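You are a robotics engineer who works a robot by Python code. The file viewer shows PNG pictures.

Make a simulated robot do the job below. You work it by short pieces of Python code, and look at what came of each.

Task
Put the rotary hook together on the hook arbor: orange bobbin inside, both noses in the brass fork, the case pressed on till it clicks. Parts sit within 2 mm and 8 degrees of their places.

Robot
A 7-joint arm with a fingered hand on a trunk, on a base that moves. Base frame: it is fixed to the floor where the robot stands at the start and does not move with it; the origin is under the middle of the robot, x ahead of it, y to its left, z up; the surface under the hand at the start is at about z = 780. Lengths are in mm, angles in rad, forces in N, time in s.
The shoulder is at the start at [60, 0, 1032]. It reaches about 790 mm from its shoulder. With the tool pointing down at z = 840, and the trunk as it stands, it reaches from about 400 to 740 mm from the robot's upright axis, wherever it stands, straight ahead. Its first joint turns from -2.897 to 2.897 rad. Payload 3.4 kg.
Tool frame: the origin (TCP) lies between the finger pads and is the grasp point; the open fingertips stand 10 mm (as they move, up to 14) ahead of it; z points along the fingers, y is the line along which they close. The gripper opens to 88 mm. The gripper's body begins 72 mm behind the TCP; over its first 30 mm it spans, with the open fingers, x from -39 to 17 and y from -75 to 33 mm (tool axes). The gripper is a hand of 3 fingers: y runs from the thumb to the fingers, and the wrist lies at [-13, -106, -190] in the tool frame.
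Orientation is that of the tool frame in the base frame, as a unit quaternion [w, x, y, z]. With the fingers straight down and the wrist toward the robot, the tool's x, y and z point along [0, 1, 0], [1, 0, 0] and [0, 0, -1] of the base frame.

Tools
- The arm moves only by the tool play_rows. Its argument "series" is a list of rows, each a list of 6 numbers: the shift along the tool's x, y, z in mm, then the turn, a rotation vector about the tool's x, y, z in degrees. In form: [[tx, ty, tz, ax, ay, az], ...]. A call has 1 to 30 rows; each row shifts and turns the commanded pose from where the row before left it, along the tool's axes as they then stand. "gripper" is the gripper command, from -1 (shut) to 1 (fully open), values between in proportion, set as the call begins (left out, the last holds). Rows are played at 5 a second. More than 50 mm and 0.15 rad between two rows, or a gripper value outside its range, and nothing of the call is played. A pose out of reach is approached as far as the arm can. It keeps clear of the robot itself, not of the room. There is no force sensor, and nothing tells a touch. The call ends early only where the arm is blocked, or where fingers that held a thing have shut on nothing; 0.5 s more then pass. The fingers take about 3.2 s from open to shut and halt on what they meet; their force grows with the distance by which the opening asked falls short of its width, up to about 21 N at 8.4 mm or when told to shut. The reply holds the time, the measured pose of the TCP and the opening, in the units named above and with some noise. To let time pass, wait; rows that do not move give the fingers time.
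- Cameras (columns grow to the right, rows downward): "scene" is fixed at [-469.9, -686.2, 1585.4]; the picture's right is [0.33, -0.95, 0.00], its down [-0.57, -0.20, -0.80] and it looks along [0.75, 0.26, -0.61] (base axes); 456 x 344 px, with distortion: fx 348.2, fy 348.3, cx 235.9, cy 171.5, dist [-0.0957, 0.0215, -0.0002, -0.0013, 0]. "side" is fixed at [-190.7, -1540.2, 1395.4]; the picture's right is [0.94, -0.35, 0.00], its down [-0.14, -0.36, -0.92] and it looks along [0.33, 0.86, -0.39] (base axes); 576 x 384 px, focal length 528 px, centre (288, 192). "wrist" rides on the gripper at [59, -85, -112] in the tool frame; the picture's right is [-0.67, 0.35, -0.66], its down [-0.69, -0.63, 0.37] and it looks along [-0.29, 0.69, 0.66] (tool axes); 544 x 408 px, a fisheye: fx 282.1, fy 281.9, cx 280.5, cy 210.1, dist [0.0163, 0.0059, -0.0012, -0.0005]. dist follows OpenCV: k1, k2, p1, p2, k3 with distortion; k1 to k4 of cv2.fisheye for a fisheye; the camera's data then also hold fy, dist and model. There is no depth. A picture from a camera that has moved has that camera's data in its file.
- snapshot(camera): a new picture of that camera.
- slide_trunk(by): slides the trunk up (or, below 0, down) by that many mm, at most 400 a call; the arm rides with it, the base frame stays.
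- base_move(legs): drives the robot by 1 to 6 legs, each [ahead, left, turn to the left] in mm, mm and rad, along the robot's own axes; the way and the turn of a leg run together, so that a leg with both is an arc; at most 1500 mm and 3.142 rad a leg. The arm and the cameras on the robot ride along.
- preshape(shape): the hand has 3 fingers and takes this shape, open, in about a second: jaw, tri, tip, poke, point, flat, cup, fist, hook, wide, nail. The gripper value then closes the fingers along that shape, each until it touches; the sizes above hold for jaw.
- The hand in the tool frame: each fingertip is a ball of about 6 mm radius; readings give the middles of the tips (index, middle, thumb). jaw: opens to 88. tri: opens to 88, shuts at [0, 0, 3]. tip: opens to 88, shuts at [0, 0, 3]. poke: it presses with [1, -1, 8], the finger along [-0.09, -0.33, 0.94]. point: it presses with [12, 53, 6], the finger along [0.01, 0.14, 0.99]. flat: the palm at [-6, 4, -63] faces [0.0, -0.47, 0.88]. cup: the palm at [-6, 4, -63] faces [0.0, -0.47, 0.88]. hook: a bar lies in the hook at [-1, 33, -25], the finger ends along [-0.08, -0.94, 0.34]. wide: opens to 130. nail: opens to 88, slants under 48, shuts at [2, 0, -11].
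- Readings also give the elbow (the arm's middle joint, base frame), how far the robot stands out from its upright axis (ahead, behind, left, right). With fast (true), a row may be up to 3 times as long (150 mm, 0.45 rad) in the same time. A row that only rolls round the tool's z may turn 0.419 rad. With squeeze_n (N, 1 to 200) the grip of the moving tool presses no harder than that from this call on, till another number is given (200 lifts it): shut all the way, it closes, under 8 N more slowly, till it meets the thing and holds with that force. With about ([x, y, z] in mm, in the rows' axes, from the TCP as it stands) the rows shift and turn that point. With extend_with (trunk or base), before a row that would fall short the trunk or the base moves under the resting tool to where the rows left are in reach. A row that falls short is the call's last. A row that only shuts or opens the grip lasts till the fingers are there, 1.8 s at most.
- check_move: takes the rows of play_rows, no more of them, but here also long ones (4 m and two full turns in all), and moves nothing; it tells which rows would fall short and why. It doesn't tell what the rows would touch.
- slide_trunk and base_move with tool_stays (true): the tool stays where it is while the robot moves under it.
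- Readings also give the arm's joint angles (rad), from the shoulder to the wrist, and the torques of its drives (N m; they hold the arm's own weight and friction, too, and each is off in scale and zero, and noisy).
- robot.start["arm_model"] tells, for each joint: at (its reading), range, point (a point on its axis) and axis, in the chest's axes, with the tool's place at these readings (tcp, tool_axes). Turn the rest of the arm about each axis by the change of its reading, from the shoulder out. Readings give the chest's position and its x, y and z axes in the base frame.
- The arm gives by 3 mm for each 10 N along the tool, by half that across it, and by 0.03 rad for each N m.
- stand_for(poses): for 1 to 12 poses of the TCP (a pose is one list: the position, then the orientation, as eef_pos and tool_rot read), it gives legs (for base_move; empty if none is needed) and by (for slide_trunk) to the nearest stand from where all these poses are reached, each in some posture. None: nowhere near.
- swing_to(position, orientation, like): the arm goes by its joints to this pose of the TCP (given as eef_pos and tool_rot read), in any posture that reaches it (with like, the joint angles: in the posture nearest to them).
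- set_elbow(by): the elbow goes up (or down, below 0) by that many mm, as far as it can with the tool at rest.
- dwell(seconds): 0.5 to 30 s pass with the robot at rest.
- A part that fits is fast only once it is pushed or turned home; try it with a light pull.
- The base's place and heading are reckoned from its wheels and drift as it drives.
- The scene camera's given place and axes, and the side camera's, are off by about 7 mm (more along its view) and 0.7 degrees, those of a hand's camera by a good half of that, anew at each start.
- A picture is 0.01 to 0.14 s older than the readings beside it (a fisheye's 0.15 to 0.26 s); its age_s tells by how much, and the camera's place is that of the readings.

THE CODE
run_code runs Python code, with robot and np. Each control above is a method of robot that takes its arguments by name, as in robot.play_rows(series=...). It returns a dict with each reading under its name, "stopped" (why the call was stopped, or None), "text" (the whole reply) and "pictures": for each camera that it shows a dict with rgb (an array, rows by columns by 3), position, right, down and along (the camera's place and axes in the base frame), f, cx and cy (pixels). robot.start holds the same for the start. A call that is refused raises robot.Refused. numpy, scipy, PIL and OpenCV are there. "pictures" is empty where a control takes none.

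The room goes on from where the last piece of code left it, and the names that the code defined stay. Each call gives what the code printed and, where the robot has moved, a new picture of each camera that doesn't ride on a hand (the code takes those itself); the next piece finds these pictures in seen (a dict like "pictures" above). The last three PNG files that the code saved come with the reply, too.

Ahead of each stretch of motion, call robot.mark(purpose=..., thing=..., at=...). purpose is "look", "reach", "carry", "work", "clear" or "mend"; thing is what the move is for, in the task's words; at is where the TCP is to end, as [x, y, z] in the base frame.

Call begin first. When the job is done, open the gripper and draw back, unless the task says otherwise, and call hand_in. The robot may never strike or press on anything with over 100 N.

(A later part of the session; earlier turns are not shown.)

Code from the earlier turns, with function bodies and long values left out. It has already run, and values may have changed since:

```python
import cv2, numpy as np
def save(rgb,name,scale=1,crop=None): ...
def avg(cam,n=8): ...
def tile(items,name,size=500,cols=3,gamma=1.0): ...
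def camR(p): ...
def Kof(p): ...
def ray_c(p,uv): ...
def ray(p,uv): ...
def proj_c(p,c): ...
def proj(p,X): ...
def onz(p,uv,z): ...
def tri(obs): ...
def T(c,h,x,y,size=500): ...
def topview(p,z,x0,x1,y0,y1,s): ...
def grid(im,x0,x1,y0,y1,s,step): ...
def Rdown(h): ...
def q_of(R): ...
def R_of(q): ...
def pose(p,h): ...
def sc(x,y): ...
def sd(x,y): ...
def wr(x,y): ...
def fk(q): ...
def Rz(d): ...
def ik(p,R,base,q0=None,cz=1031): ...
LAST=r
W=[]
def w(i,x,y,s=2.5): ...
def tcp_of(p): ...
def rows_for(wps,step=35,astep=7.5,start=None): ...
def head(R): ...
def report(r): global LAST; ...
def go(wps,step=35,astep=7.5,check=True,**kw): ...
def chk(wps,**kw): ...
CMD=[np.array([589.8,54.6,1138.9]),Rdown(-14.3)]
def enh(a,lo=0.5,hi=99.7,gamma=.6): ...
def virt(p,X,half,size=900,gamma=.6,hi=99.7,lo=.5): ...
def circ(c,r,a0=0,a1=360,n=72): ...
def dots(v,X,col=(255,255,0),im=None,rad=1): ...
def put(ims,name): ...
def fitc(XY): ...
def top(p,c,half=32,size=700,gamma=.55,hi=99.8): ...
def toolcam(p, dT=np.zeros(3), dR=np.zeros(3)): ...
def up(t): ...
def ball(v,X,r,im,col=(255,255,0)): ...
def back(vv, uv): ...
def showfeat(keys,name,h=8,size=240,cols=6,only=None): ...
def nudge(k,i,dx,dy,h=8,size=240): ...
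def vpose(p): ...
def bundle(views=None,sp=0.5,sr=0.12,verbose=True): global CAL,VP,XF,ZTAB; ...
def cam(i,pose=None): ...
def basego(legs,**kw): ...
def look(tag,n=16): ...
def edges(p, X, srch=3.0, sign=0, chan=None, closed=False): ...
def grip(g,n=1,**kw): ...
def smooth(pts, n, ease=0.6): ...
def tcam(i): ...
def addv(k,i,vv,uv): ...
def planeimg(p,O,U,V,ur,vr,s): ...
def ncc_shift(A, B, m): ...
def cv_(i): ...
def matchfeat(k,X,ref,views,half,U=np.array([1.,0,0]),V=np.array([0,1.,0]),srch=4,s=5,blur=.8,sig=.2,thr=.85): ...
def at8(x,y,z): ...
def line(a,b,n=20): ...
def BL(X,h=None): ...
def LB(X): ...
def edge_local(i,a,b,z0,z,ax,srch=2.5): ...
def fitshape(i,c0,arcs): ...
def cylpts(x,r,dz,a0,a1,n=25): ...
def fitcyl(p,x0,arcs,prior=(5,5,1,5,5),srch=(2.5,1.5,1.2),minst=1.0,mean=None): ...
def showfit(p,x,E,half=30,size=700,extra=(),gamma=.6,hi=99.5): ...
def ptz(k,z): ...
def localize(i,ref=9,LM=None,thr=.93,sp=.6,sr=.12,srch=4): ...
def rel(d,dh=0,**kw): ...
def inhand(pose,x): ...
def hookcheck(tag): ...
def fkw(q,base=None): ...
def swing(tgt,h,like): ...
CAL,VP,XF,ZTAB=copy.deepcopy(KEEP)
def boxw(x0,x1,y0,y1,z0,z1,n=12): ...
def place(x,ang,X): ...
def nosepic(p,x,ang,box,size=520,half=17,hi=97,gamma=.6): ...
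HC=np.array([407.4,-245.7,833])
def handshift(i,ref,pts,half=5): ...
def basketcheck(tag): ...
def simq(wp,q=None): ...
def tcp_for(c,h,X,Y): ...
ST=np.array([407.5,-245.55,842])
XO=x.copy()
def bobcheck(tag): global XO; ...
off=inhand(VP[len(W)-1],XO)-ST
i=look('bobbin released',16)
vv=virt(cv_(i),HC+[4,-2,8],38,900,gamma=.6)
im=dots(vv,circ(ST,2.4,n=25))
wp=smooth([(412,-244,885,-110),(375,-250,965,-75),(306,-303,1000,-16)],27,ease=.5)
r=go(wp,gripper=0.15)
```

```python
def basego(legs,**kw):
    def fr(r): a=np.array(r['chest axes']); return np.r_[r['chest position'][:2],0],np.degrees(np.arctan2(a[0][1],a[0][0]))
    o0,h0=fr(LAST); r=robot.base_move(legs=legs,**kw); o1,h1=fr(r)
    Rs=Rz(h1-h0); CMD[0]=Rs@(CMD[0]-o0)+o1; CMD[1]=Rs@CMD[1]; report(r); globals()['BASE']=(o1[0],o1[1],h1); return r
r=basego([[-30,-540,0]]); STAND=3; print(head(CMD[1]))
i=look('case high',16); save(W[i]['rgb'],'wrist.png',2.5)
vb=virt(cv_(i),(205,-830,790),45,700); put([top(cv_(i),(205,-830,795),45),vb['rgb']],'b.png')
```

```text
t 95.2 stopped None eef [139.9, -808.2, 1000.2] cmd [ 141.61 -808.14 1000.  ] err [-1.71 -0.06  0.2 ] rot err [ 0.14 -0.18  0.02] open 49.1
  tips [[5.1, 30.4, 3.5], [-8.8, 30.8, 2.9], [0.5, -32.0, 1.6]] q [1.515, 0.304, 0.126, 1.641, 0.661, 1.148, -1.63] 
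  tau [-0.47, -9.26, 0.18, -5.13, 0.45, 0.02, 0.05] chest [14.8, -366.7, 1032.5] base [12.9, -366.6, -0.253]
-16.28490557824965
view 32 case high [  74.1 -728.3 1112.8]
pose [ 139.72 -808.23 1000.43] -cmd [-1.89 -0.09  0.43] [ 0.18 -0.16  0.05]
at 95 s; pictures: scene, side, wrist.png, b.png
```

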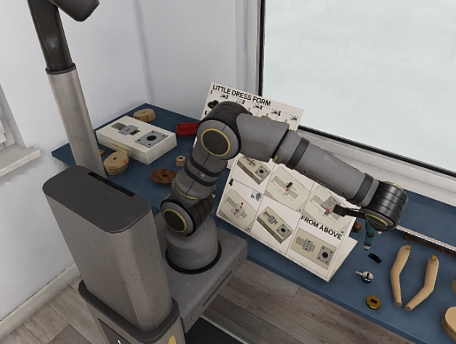

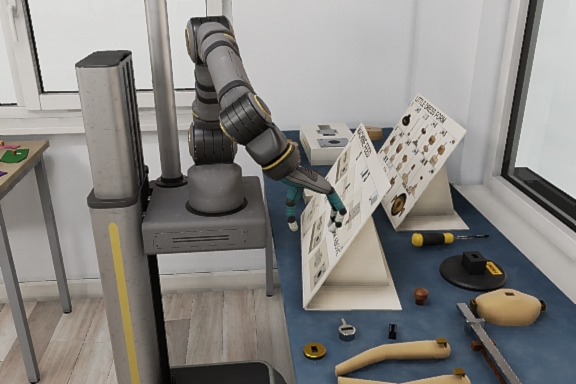

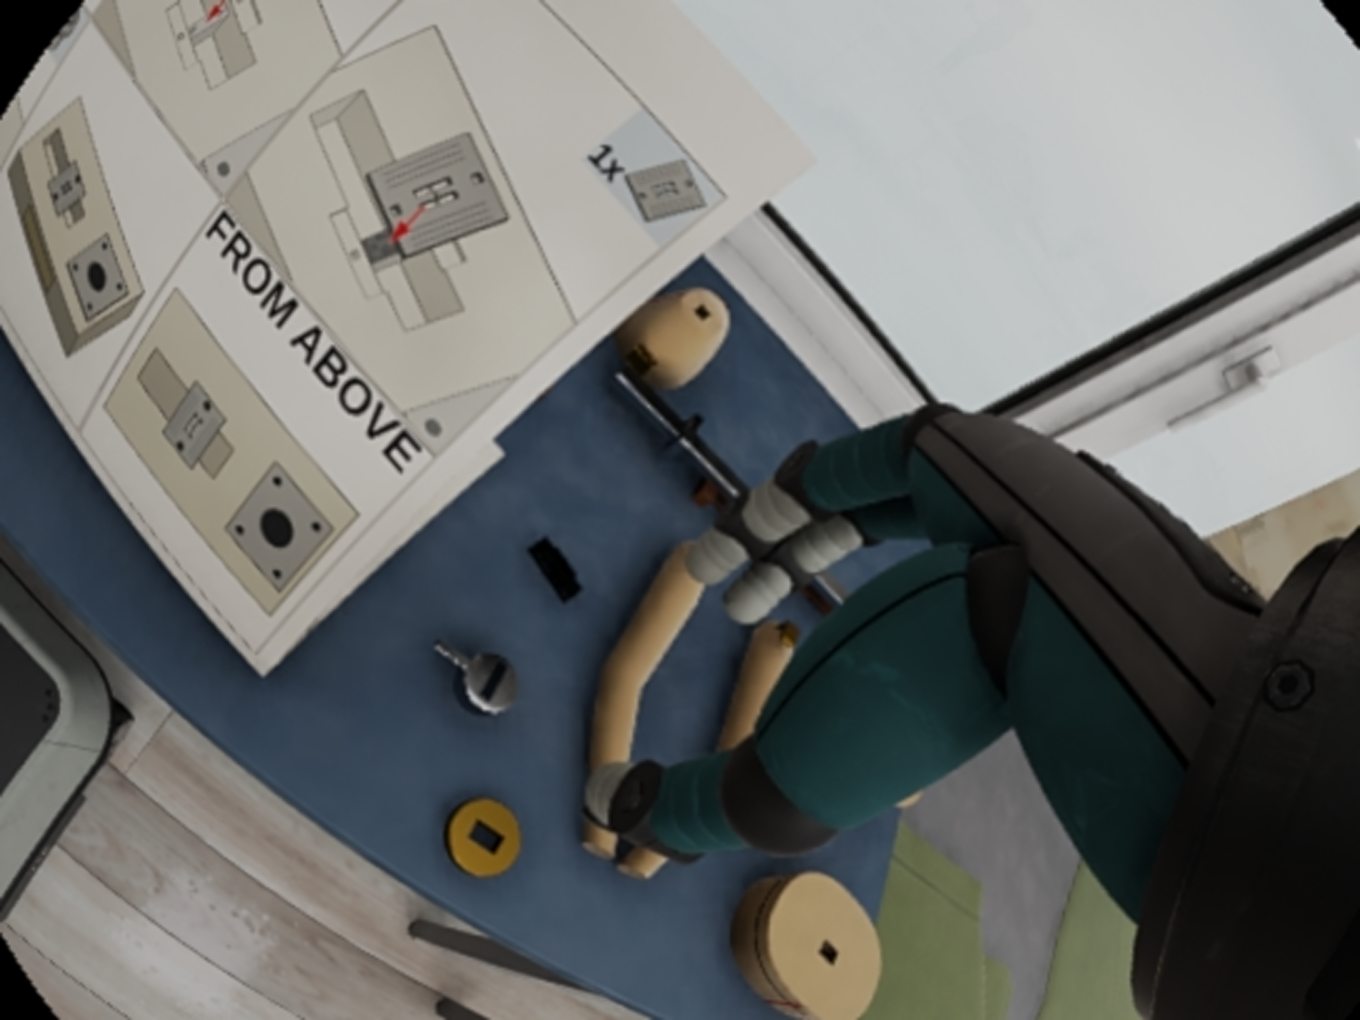

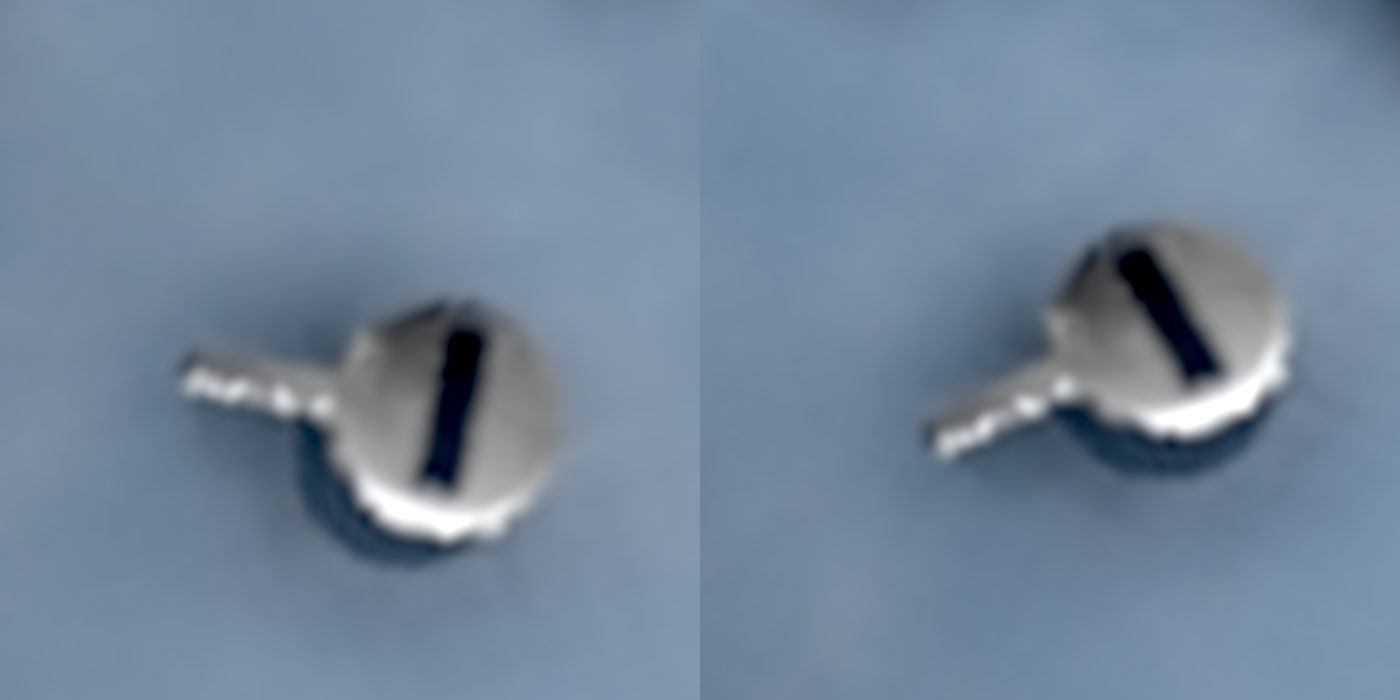

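```python
wp=smooth([(175,-828,930,-15.5),(196,-838,868,-15)],13,ease=.4)+[((197.5,-839,830),-15,7)]
print(simq(wp)[::4])
r=go(wp,gripper=0.0)
i=look('case mid',20); save(W[i]['rgb'],'wrist.png',2.5)
vb=virt(cv_(i),(197,-836,790),32,750); put([top(cv_(i),(197,-836,795),32,750),vb['rgb']],'b.png')
```

```text
max step 15.601619788905625 0.1405928203982736
[[   1.51    0.31    0.13    1.65    0.66    1.13   -1.64   56.03 -494.34 1268.82]
 [   1.48    0.4     0.15    1.65    0.68    1.03   -1.66   57.19 -514.97 1258.02]
 [   1.44    0.54    0.17    1.64    0.7     0.9    -1.72   59.09 -543.99 1238.44]
 [   1.43    0.62    0.19    1.63    0.72    0.83   -1.76   60.06 -561.57 1223.47]]
t 99.4 stopped None eef [196.2, -839.7, 829.6] cmd [ 197.5 -839.   830. ] err [-1.3 -0.7 -0.4] rot err [ 0.37 -0.29 -0.27] open 44.0
  tips [[5.8, 28.1, 2.8], [-8.9, 27.6, 2.4], [0.2, -28.1, 2.0]] q [1.426, 0.712, 0.194, 1.625, 0.75, 0.768, -1.819] 
  tau [-0.21, -10.78, 0.97, -4.72, 0.39, 0.1, 0.03] chest [14.8, -367.1, 1032.5] base [13.0, -366.4, -0.253]
view 33 case mid [ 128.4 -761.3  943.4]
pose [ 196.06 -839.52  830.37] -cmd [-1.44 -0.52  0.37] [ 0.41 -0.3  -0.11]
at 99 s; pictures: scene, side, wrist.png, b.png
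```

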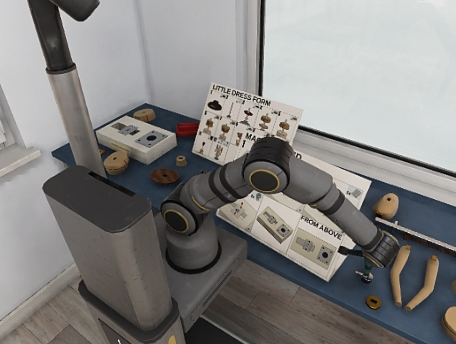

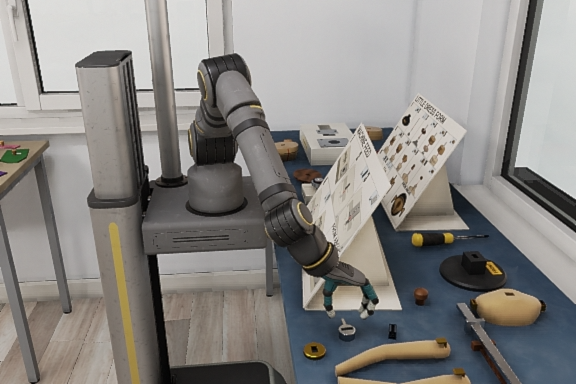

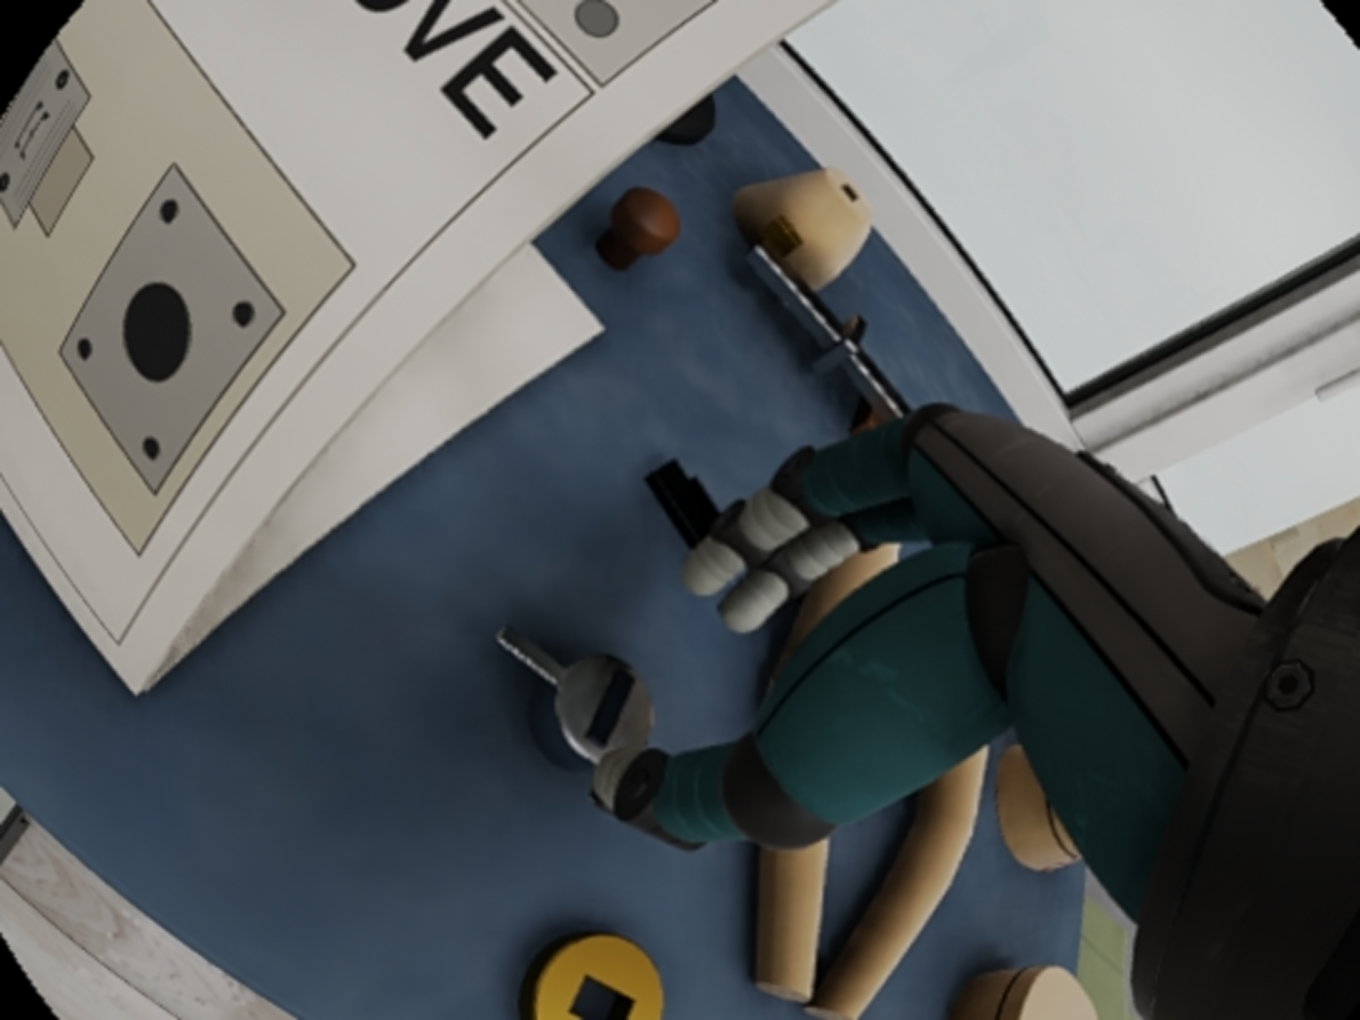

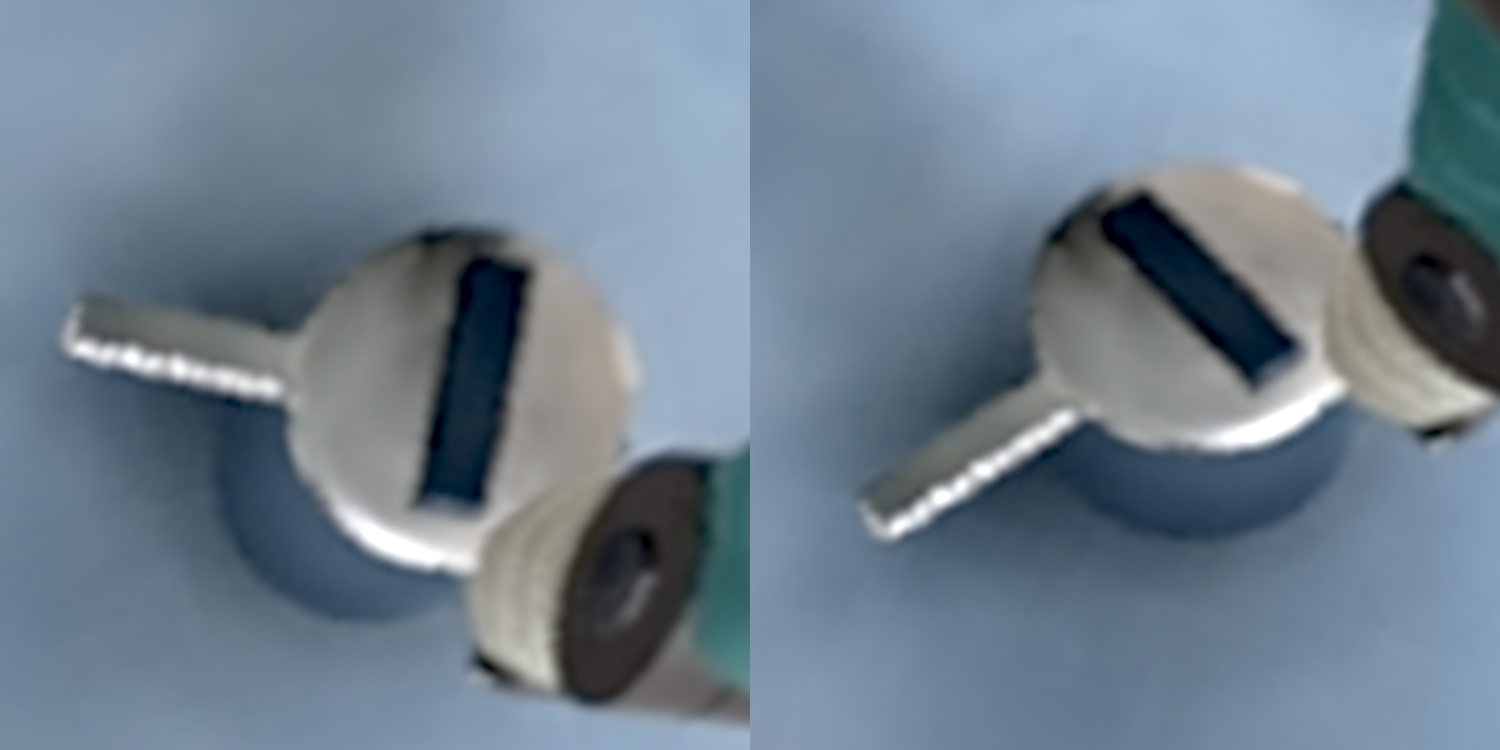

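```python
r=go([(CMD[0]+[-.3,-1.1,-22],CMD[1],7.5),(CMD[0]+[-.3,-1.1,-36.3],CMD[1],3.6)],gripper=-0.08)
i=look('round case',20)
CA=[(14.6,0,-80,55),(14.6,0,100,150),(14.5,-14.5,95,150)]
x,E=fitcyl(cv_(i),(195,-843.3,795,0,0),CA,prior=(5,5,.2,.3,.3),srch=(2,1.5,1.2)); put(showfit(cv_(i),x,E,42,900,gamma=.7),'a.png')
ps=vpose(W[i]); print('in tool',up(ps[1].T@(x[:3]-ps[0])))
```

```text
t 101.4 stopped None eef [195.2, -840.7, 794.7] cmd [ 197.2 -840.1  793.7] err [-2.  -0.6  1. ] rot err [ 0.37 -0.29 -0.27] open 40.6
  tips [[4.8, 26.0, 2.7], [-8.9, 26.3, 2.8], [-0.5, -26.9, 2.2]] q [1.442, 0.805, 0.211, 1.611, 0.773, 0.707, -1.888] 
  tau [-0.88, -11.81, 1.08, -4.0, 0.33, 0.17, 0.11] chest [14.8, -367.0, 1032.5] base [13.0, -366.4, -0.253]
view 34 round case [ 128.5 -760.7  908.3]
pose [ 195.48 -839.9   795.42] -cmd [-1.72  0.2   1.72] [ 0.34 -0.27 -0.15]
fit [ 195.92 -843.33  796.39    2.61    0.25] sd [0.31 0.3  0.49 0.45 0.38] res [(-0.07, 0.62), (0.13, 0.13), (-0.35, 0.3)]
in tool [ 1.32 -3.19  0.98]
at 101 s; pictures: scene, side, a.png
```

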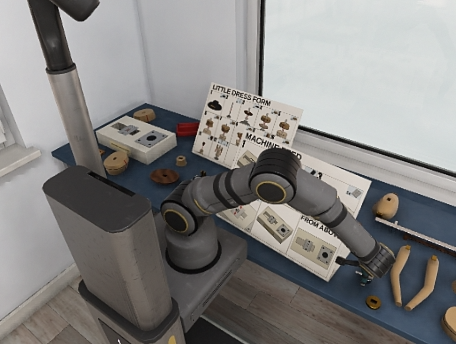

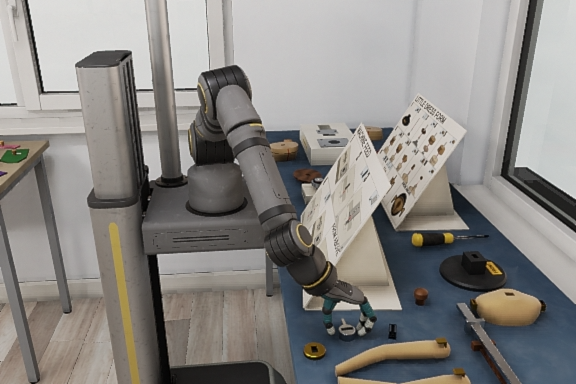

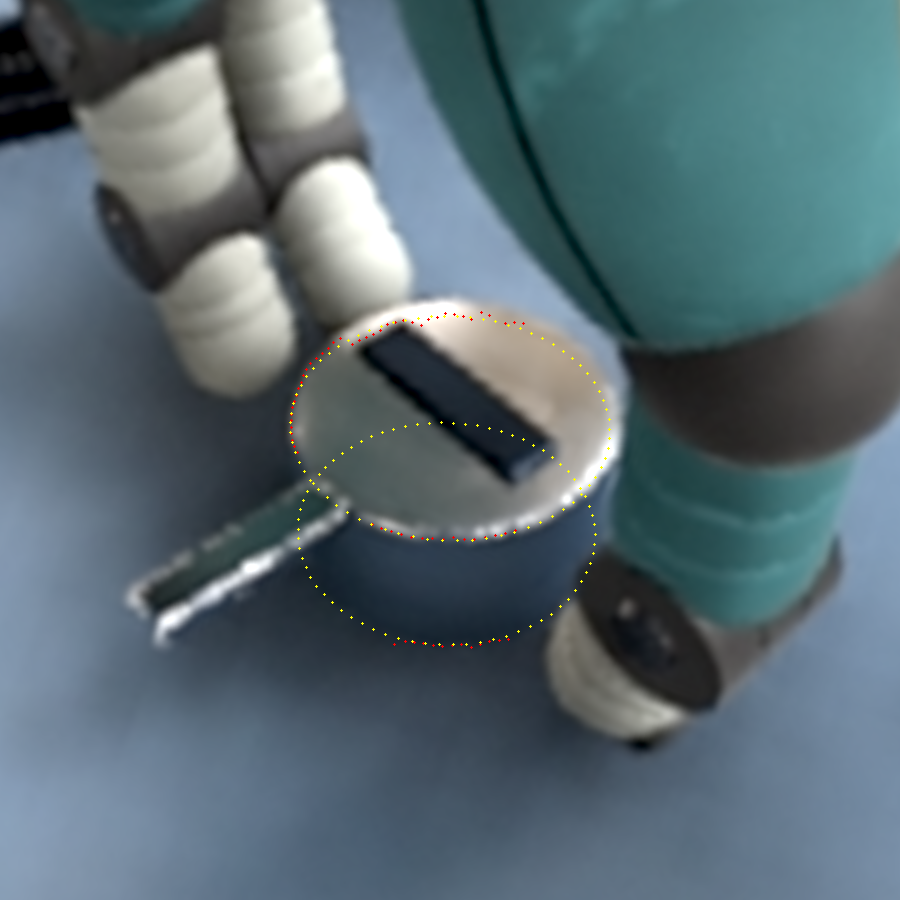

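```python
r=go([(CMD[0]+[0,-1.0,-.3],CMD[1])]+[(CMD[0]+[0,-1.0,-.3],CMD[1])]*5,gripper=-1,squeeze_n=10)
i=look('case gripped',20)
a=virt(tcam(i),(0,4,-3),38,750,gamma=.7)['rgb']; put(a,'a.png')
```

```text
t 103.2 stopped None eef [196.7, -839.5, 793.2] cmd [ 197.2 -841.1  793.4] err [-0.5  1.6 -0.2] rot err [ 0.37 -0.29 -0.27] open 22.0
  tips [[4.9, 16.1, 3.5], [-9.3, 17.0, 3.8], [0.2, -19.2, 3.6]] q [1.438, 0.81, 0.209, 1.604, 0.771, 0.709, -1.885] 
  tau [-0.55, -11.46, 1.04, -4.28, 0.31, 0.15, 0.08] chest [14.8, -367.0, 1032.6] base [13.0, -366.4, -0.253]
view 35 case gripped [ 129.1 -761.9  906.8]
pose [ 196.49 -839.87  793.88] -cmd [-0.71  1.23  0.48] [ 0.38 -0.27 -0.18]
at 103 s; pictures: scene, side, a.png
```

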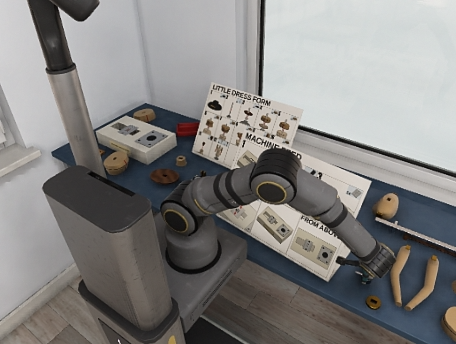

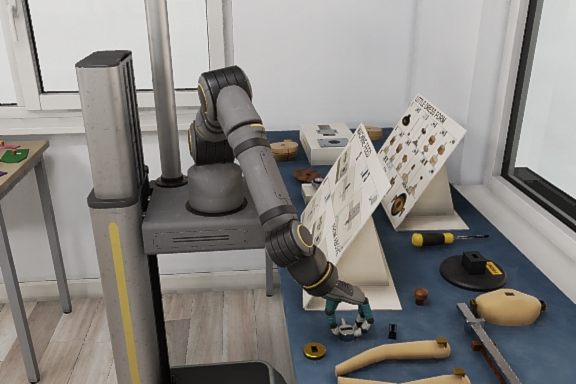

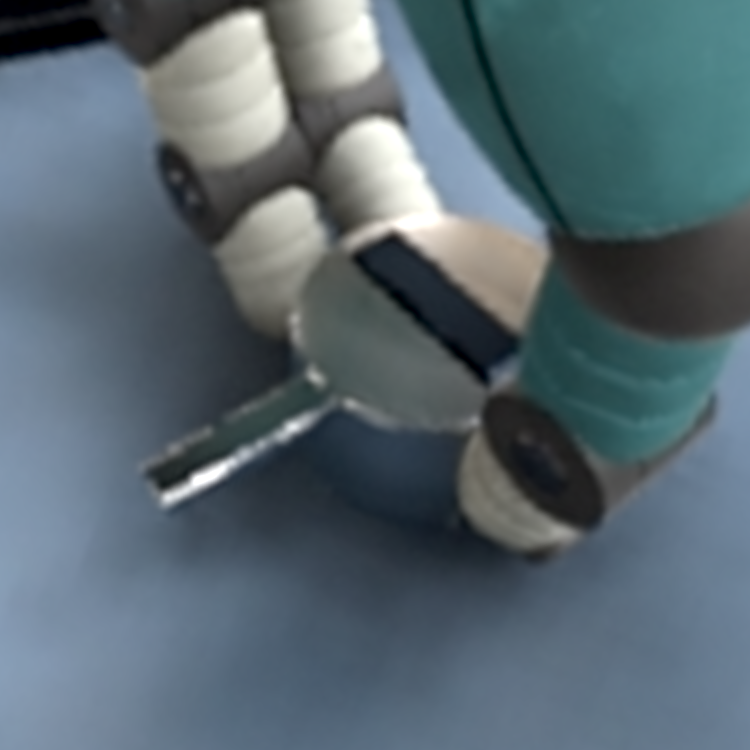

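```python
robot.mark(purpose='carry',thing='bobbin case',at=[411,-247,848])
wp=smooth([(196,-840,850,-15),(175,-828,930,-15.5),(141.6,-808.1,1000,-16.3)],13,ease=.6)
r=go(wp)
i=look('case lifted',12); a=virt(tcam(i),(0,4,-3),38,750,gamma=.7)['rgb']; put(a,'a.png')
if 19<r['opening']<25:
    r=basego([[25,540,0]]); STAND=4; print(head(CMD[1]))
    i=look('back at arbor',12); save(W[i]['rgb'],'wrist.png',2.5)
```

```text
max step 27.493601237601542 0.20996161914430722
t 106.3 stopped None eef [139.2, -809.7, 1000.0] cmd [ 141.6 -808.1 1000. ] err [-2.4 -1.6 -0. ] rot err [-0.05 -0.32 -0.05] open 23.9
  tips [[5.7, 15.3, 2.3], [-8.8, 16.5, 3.0], [-0.3, -19.0, 2.0]] q [1.506, 0.304, 0.113, 1.641, 0.67, 1.15, -1.637] 
  tau [-0.27, -9.18, 0.06, -5.72, 0.4, 0.17, 0.11] chest [14.8, -366.8, 1032.5] base [13.0, -366.4, -0.253]
view 36 case lifted [  74.4 -728.8 1111.9]
pose [ 139.78 -809.31 1000.09] -cmd [-1.82 -1.21  0.09] [ 0.05 -0.37  0.02]
t 109.6 stopped None eef [297.0, -303.0, 999.8] cmd [ 297.24 -300.6  1000.  ] err [-0.24 -2.4  -0.2 ] rot err [ 0.02 -0.41  0.01] open 23.9
  tips [[5.7, 15.3, 2.3], [-8.8, 16.5, 3.0], [-0.3, -19.0, 2.0]] q [1.504, 0.304, 0.113, 1.639, 0.67, 1.15, -1.635] 
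  tau [-0.49, -8.92, 0.28, -5.46, 0.46, 0.1, 0.08] chest [167.7, 139.9, 1032.6] base [167.2, 138.8, -0.245]
-15.94422632806904
view 37 back at arbor [ 230.  -222.5 1113.2]
pose [ 296.91 -302.47 1000.66] -cmd [-0.33 -1.87  0.66] [ 0.11 -0.46  0.11]
at 110 s; pictures: scene, side, a.png, wrist.png
```

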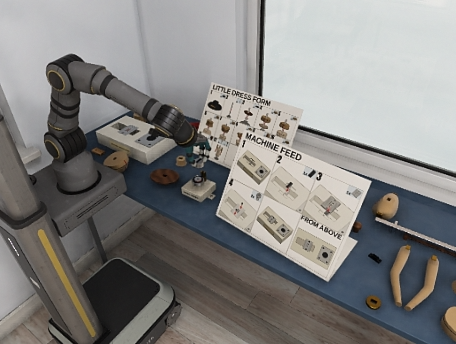

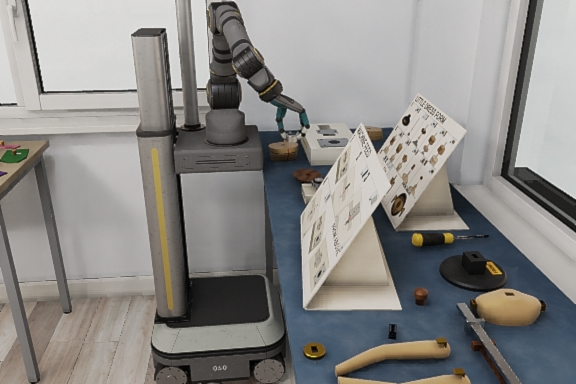

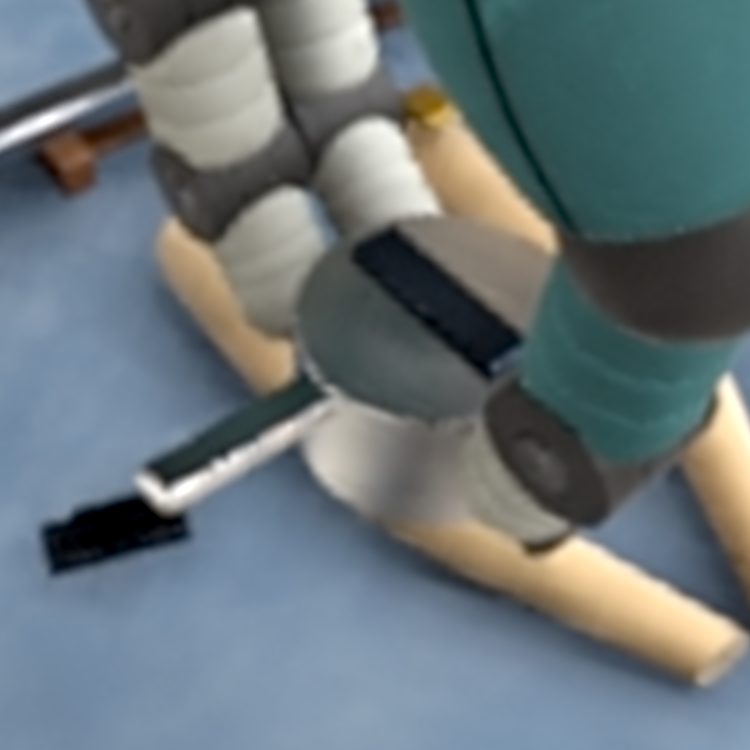

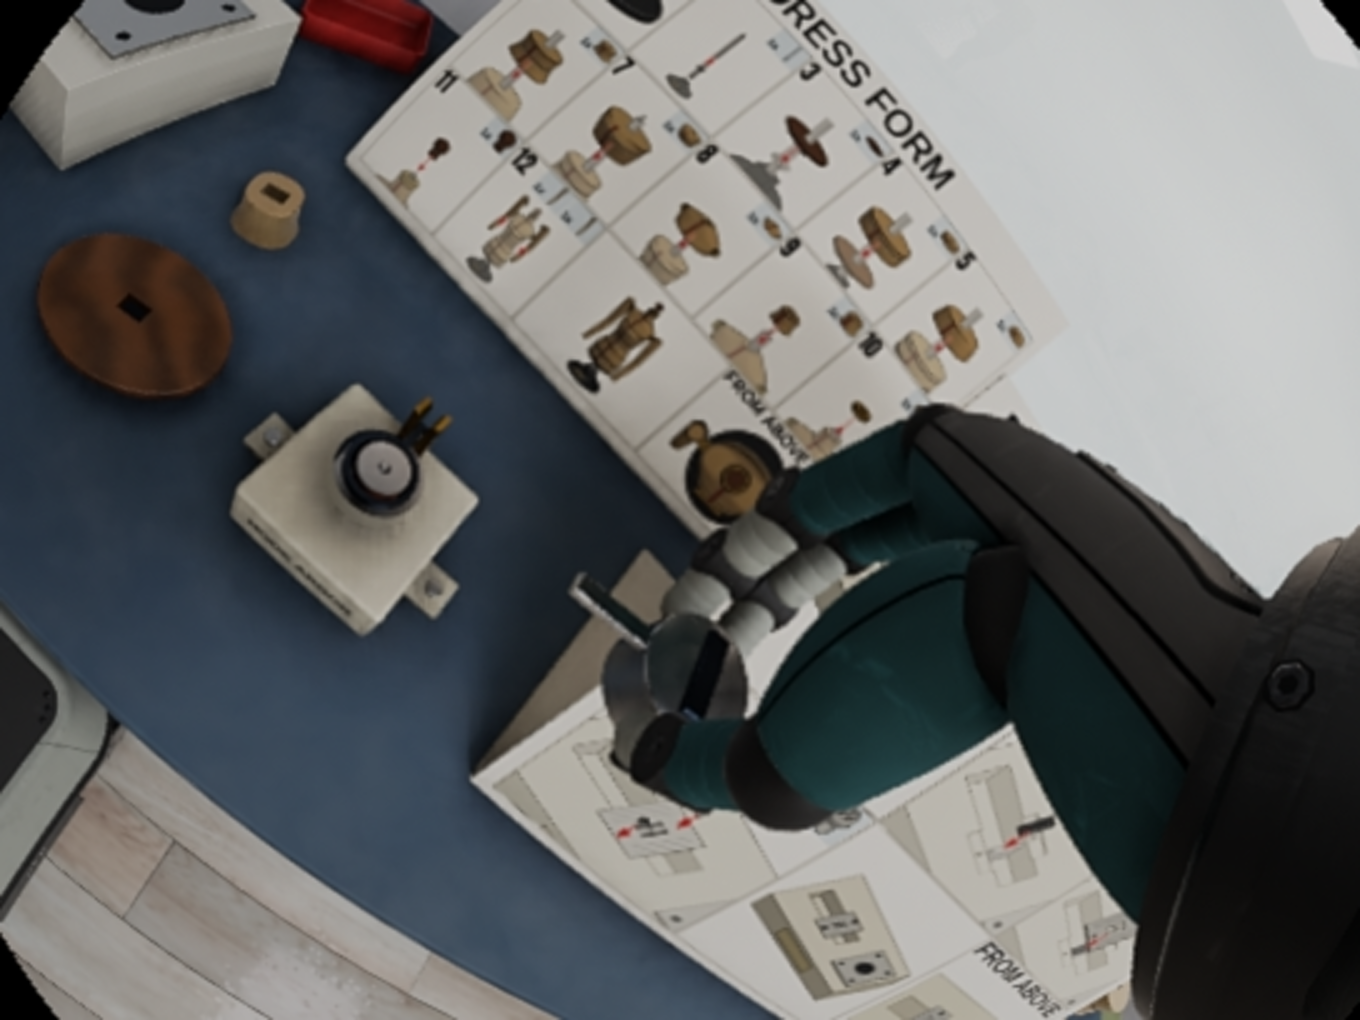

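```python
vv=virt(cv_(37),HC+[8,-2,3],50,900,gamma=.6); put(dots(vv,circ(np.r_[ST[:2],840.3],12.5)),'b.png')
x,E=fitcyl(cv_(37),np.r_[onz(cv_(37),w(37,383,467)[1],840.3)[0],0,0],[(12.5,0,0,360)],prior=(9,9,.1,.2,.2),srch=(1.5,1.2)); 
DR=onz(cv_(37),proj(cv_(37),x[:3]),840.3)[0]-np.r_[ST[:2],840.3]; print('drift',DR)
wp=smooth([(365+DR[0],-255+DR[1],990,-62),(405+DR[0],-243+DR[1],935,-104),(412+DR[0],-246+DR[1],905,-110)],26,ease=.4)+[((412+DR[0],-246+DR[1],882),-110,6)]
print(simq(wp)[::4])
r=go(wp); print(r['elbow'])
i=look('case over stack',20); save(W[i]['rgb'],'wrist.png',2.5)
put(virt(tcam(i),(0,4,-3),38,750,gamma=.7)['rgb'],'a.png')
```

```text
fit [ 405.34 -239.64  840.35   -0.01   -1.93] sd [0.11 0.09 0.12 0.2  0.74] res [(-0.25, 0.13)]
drift [-2.12  5.91  0.  ]
max step 8.903412269687612 5.528259625747225
[[   1.49    0.27    0.11    1.68    0.67    1.11   -1.6   212.54   22.06 1273.27]
 [   1.45    0.15    0.12    1.85    0.69    0.94   -1.45  220.99   53.01 1284.49]
 [   1.39   -0.01    0.16    2.04    0.65    0.71   -1.13  229.51   92.06 1292.43]
 [   1.4    -0.11    0.34    2.17    0.33    0.47   -0.43  237.46  121.05 1294.2 ]
 [   1.61   -0.1     0.75    2.2    -0.39    0.44    0.71  249.16  119.45 1293.41]
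 [   1.56    0.06    0.87    2.17   -0.9     0.65    1.46  242.59   80.92 1290.3 ]
 [   1.44    0.23    0.83    2.13   -1.11    0.8     1.79  241.74   39.47 1279.83]]
t 116.3 stopped None eef [410.4, -242.7, 882.5] cmd [ 409.88 -240.09  882.  ] err [ 0.52 -2.61  0.5 ] rot err [-0.08 -0.45  0.08] open 23.9
  tips [[5.7, 15.3, 2.3], [-8.8, 16.5, 3.0], [-0.3, -19.0, 2.0]] q [1.391, 0.34, 0.794, 2.143, -1.258, 0.815, 1.953] 
  tau [-0.78, -6.78, 1.09, -4.76, -0.36, 0.19, 0.1] chest [167.9, 139.7, 1032.4] base [167.2, 138.7, -0.245]
[242.5, 13.6, 1265.7]
view 38 case over stack [ 493.6 -182.7  995.2]
pose [ 410.37 -242.79  882.51] -cmd [ 0.49 -2.7   0.51] [-0.11 -0.51  0.11]
at 116 s; pictures: scene, side, b.png, wrist.png, a.png
```

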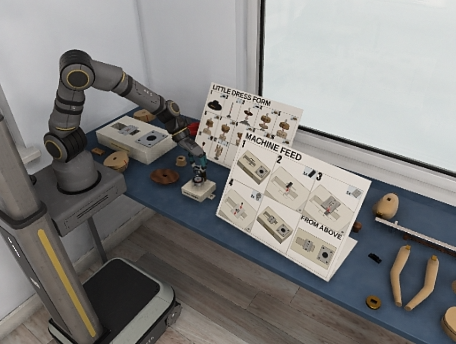

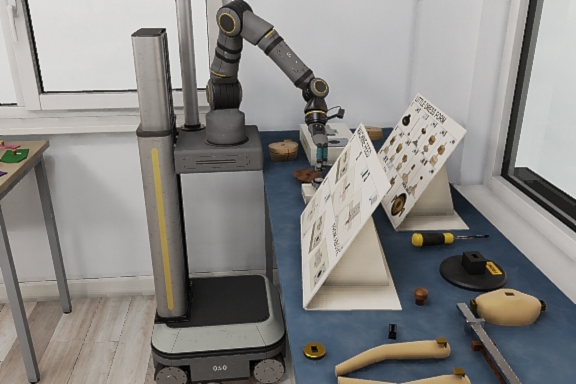

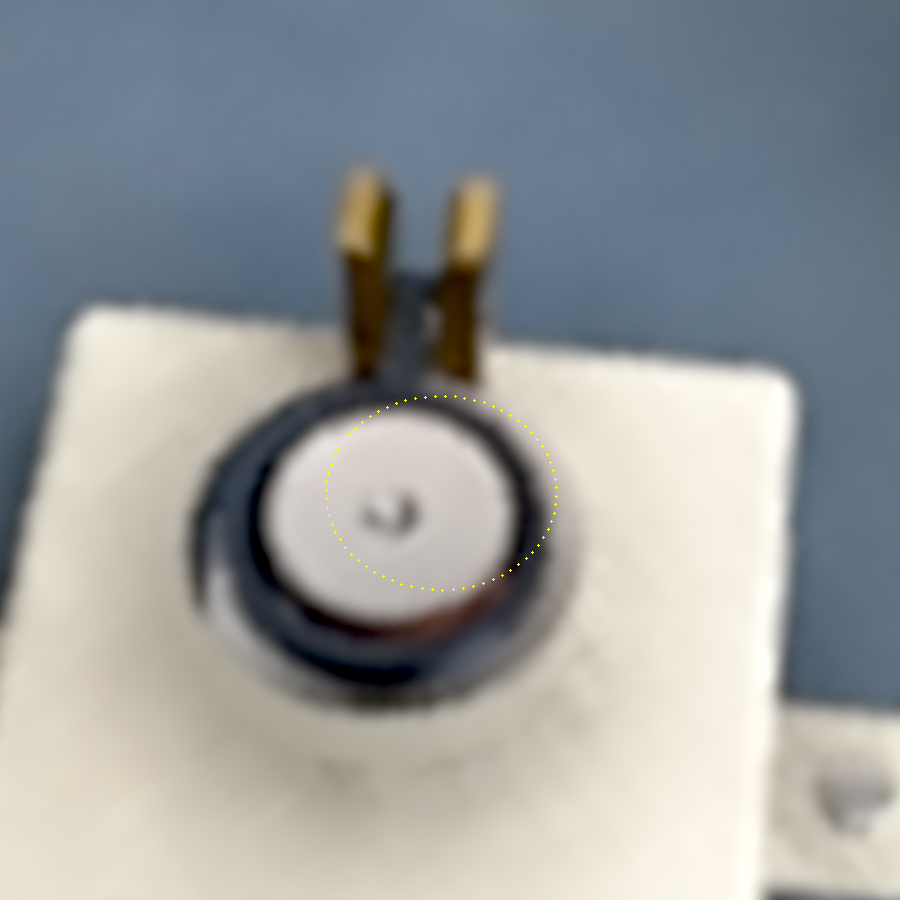

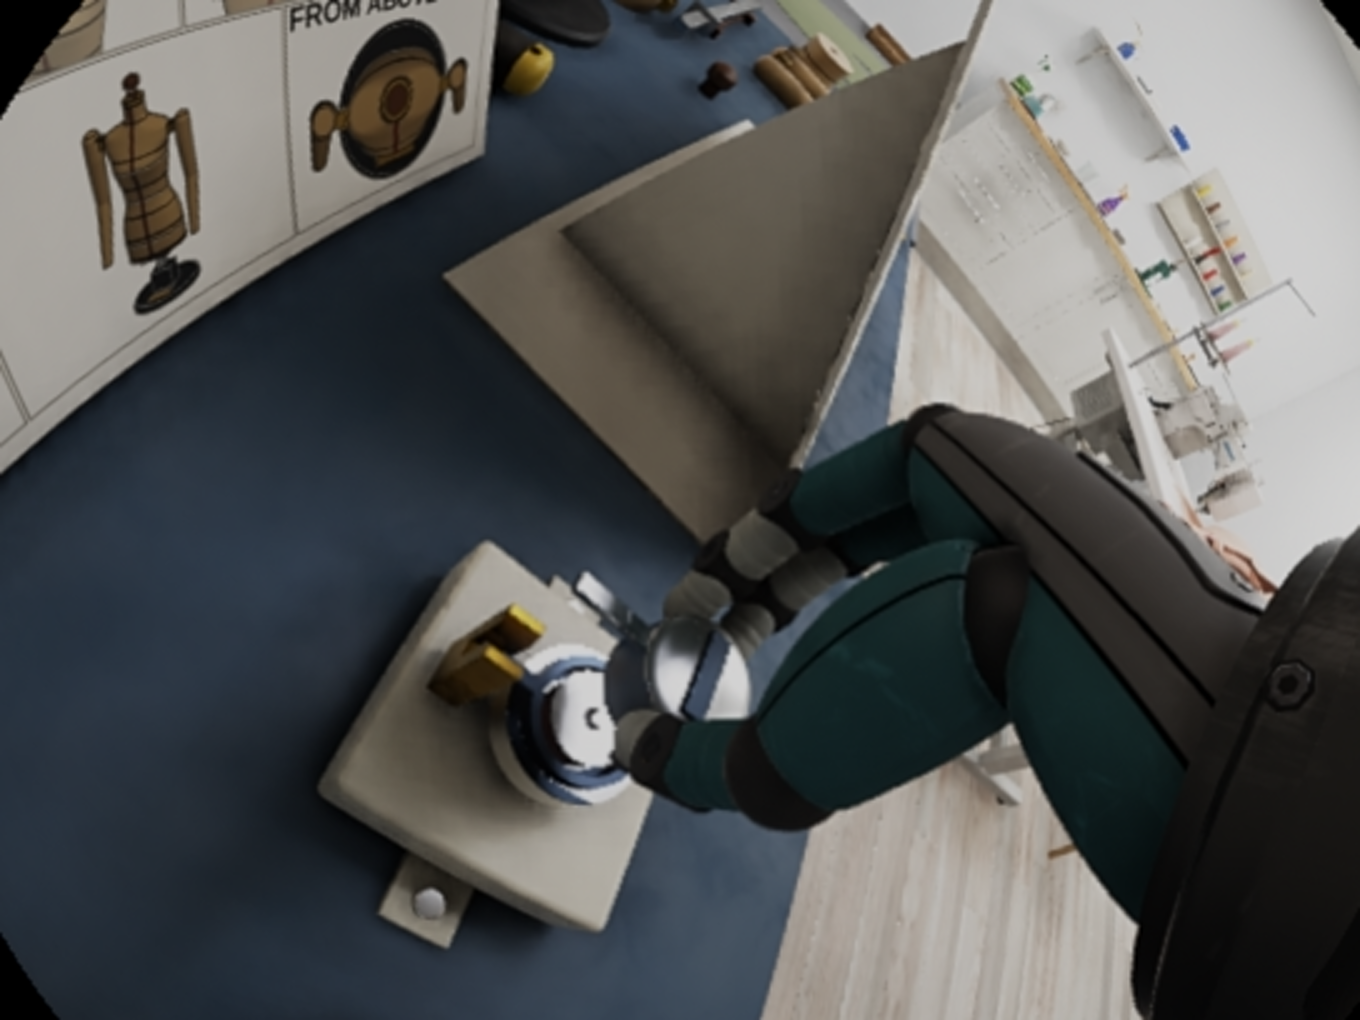

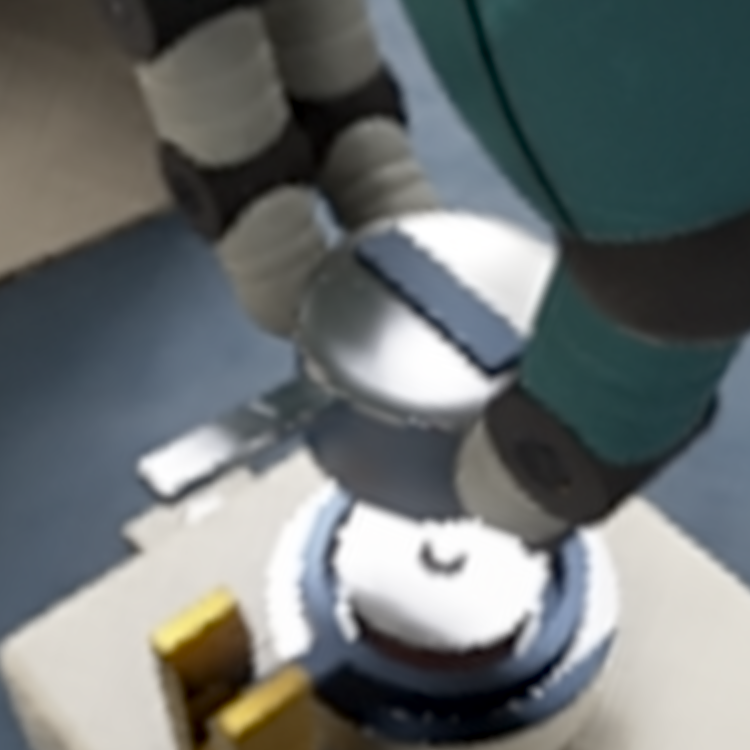

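```python
_vpose=vpose; TF=[np.eye(3),-DR.copy()]
def vpose(p):
    t,R=_vpose(p)
    return (TF[0]@(t-HC)+HC+TF[1],TF[0]@R) if p.get('stand')==4 else (t,R)
ps=localize(38,ref=20,sp=4,sr=.6,srch=7); ps=localize(38,ref=20,sp=4,sr=.6)
t,R=_vpose(W[38]); yaw=head(ps[1])-head(R); TF[0]=Rz(yaw); TF[1]=ps[0]-(TF[0]@(t-HC)+HC); print(yaw,TF[1])
ps=localize(38)
CM=np.vstack([circ((0,0,-.5),14.65,n=60),circ((0,0,-16),14.5,n=60),boxw(-2.6,2.6,-10.5,10.5,0,1),boxw(14.5,34,-2.5,2.5,-3,0)])
def casepic(p,x,ang,size=750,half=28,gamma=.7,hi=99.5):
    vt=virt(p,place(np.r_[x[:3],0,0],ang,np.array([[8,0,-5.]]))[0],half,size,hi=hi,gamma=gamma); return dots(vt,place(x,ang,CM))
xc=np.array([0,-3.9,2.9,0,0])
put(np.vstack([np.hstack([casepic(cv_(34),np.array([195.2,-843.3,797,0,0]),80),casepic(tcam(35),xc,95)]),np.hstack([casepic(tcam(37),xc,95),casepic(tcam(38),xc,95)])]),'a.png')
```

```text
localized [ 411.87 -248.3   883.26] head -110.13 z axis [  0.46  -0.17 -57.3 ] corr [-0.62  0.4   0.75 -0.06  0.05 -0.24] marks [0, 1, 2, 3, 4, 5, 6, 7, 8, 9, 10, 11] res px [0.1 0.1 0.  0.2 0.  0.2 0.  0.  0.  0.1 0.  0.1]
localized [ 411.88 -248.3   883.27] head -110.13 z axis [  0.45  -0.18 -57.3 ] corr [-0.61  0.4   0.76 -0.07  0.05 -0.24] marks [0, 1, 2, 3, 4, 5, 6, 7, 8, 9, 10, 11] res px [0.1 0.1 0.  0.2 0.  0.2 0.  0.  0.  0.1 0.  0. ]
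-0.24046023720698884 [ 1.5  -5.49  0.76]
localized [ 411.78 -248.29  883.25] head -110.12 z axis [  0.49  -0.17 -57.3 ] corr [-0.1   0.   -0.02 -0.05  0.01  0.01] marks [0, 1, 2, 3, 4, 5, 6, 7, 8, 9, 10, 11] res px [0.1 0.1 0.1 0.1 0.1 0.5 0.  0.1 0.1 0.1 0.  0.1]
at 116 s; pictures: a.png
```

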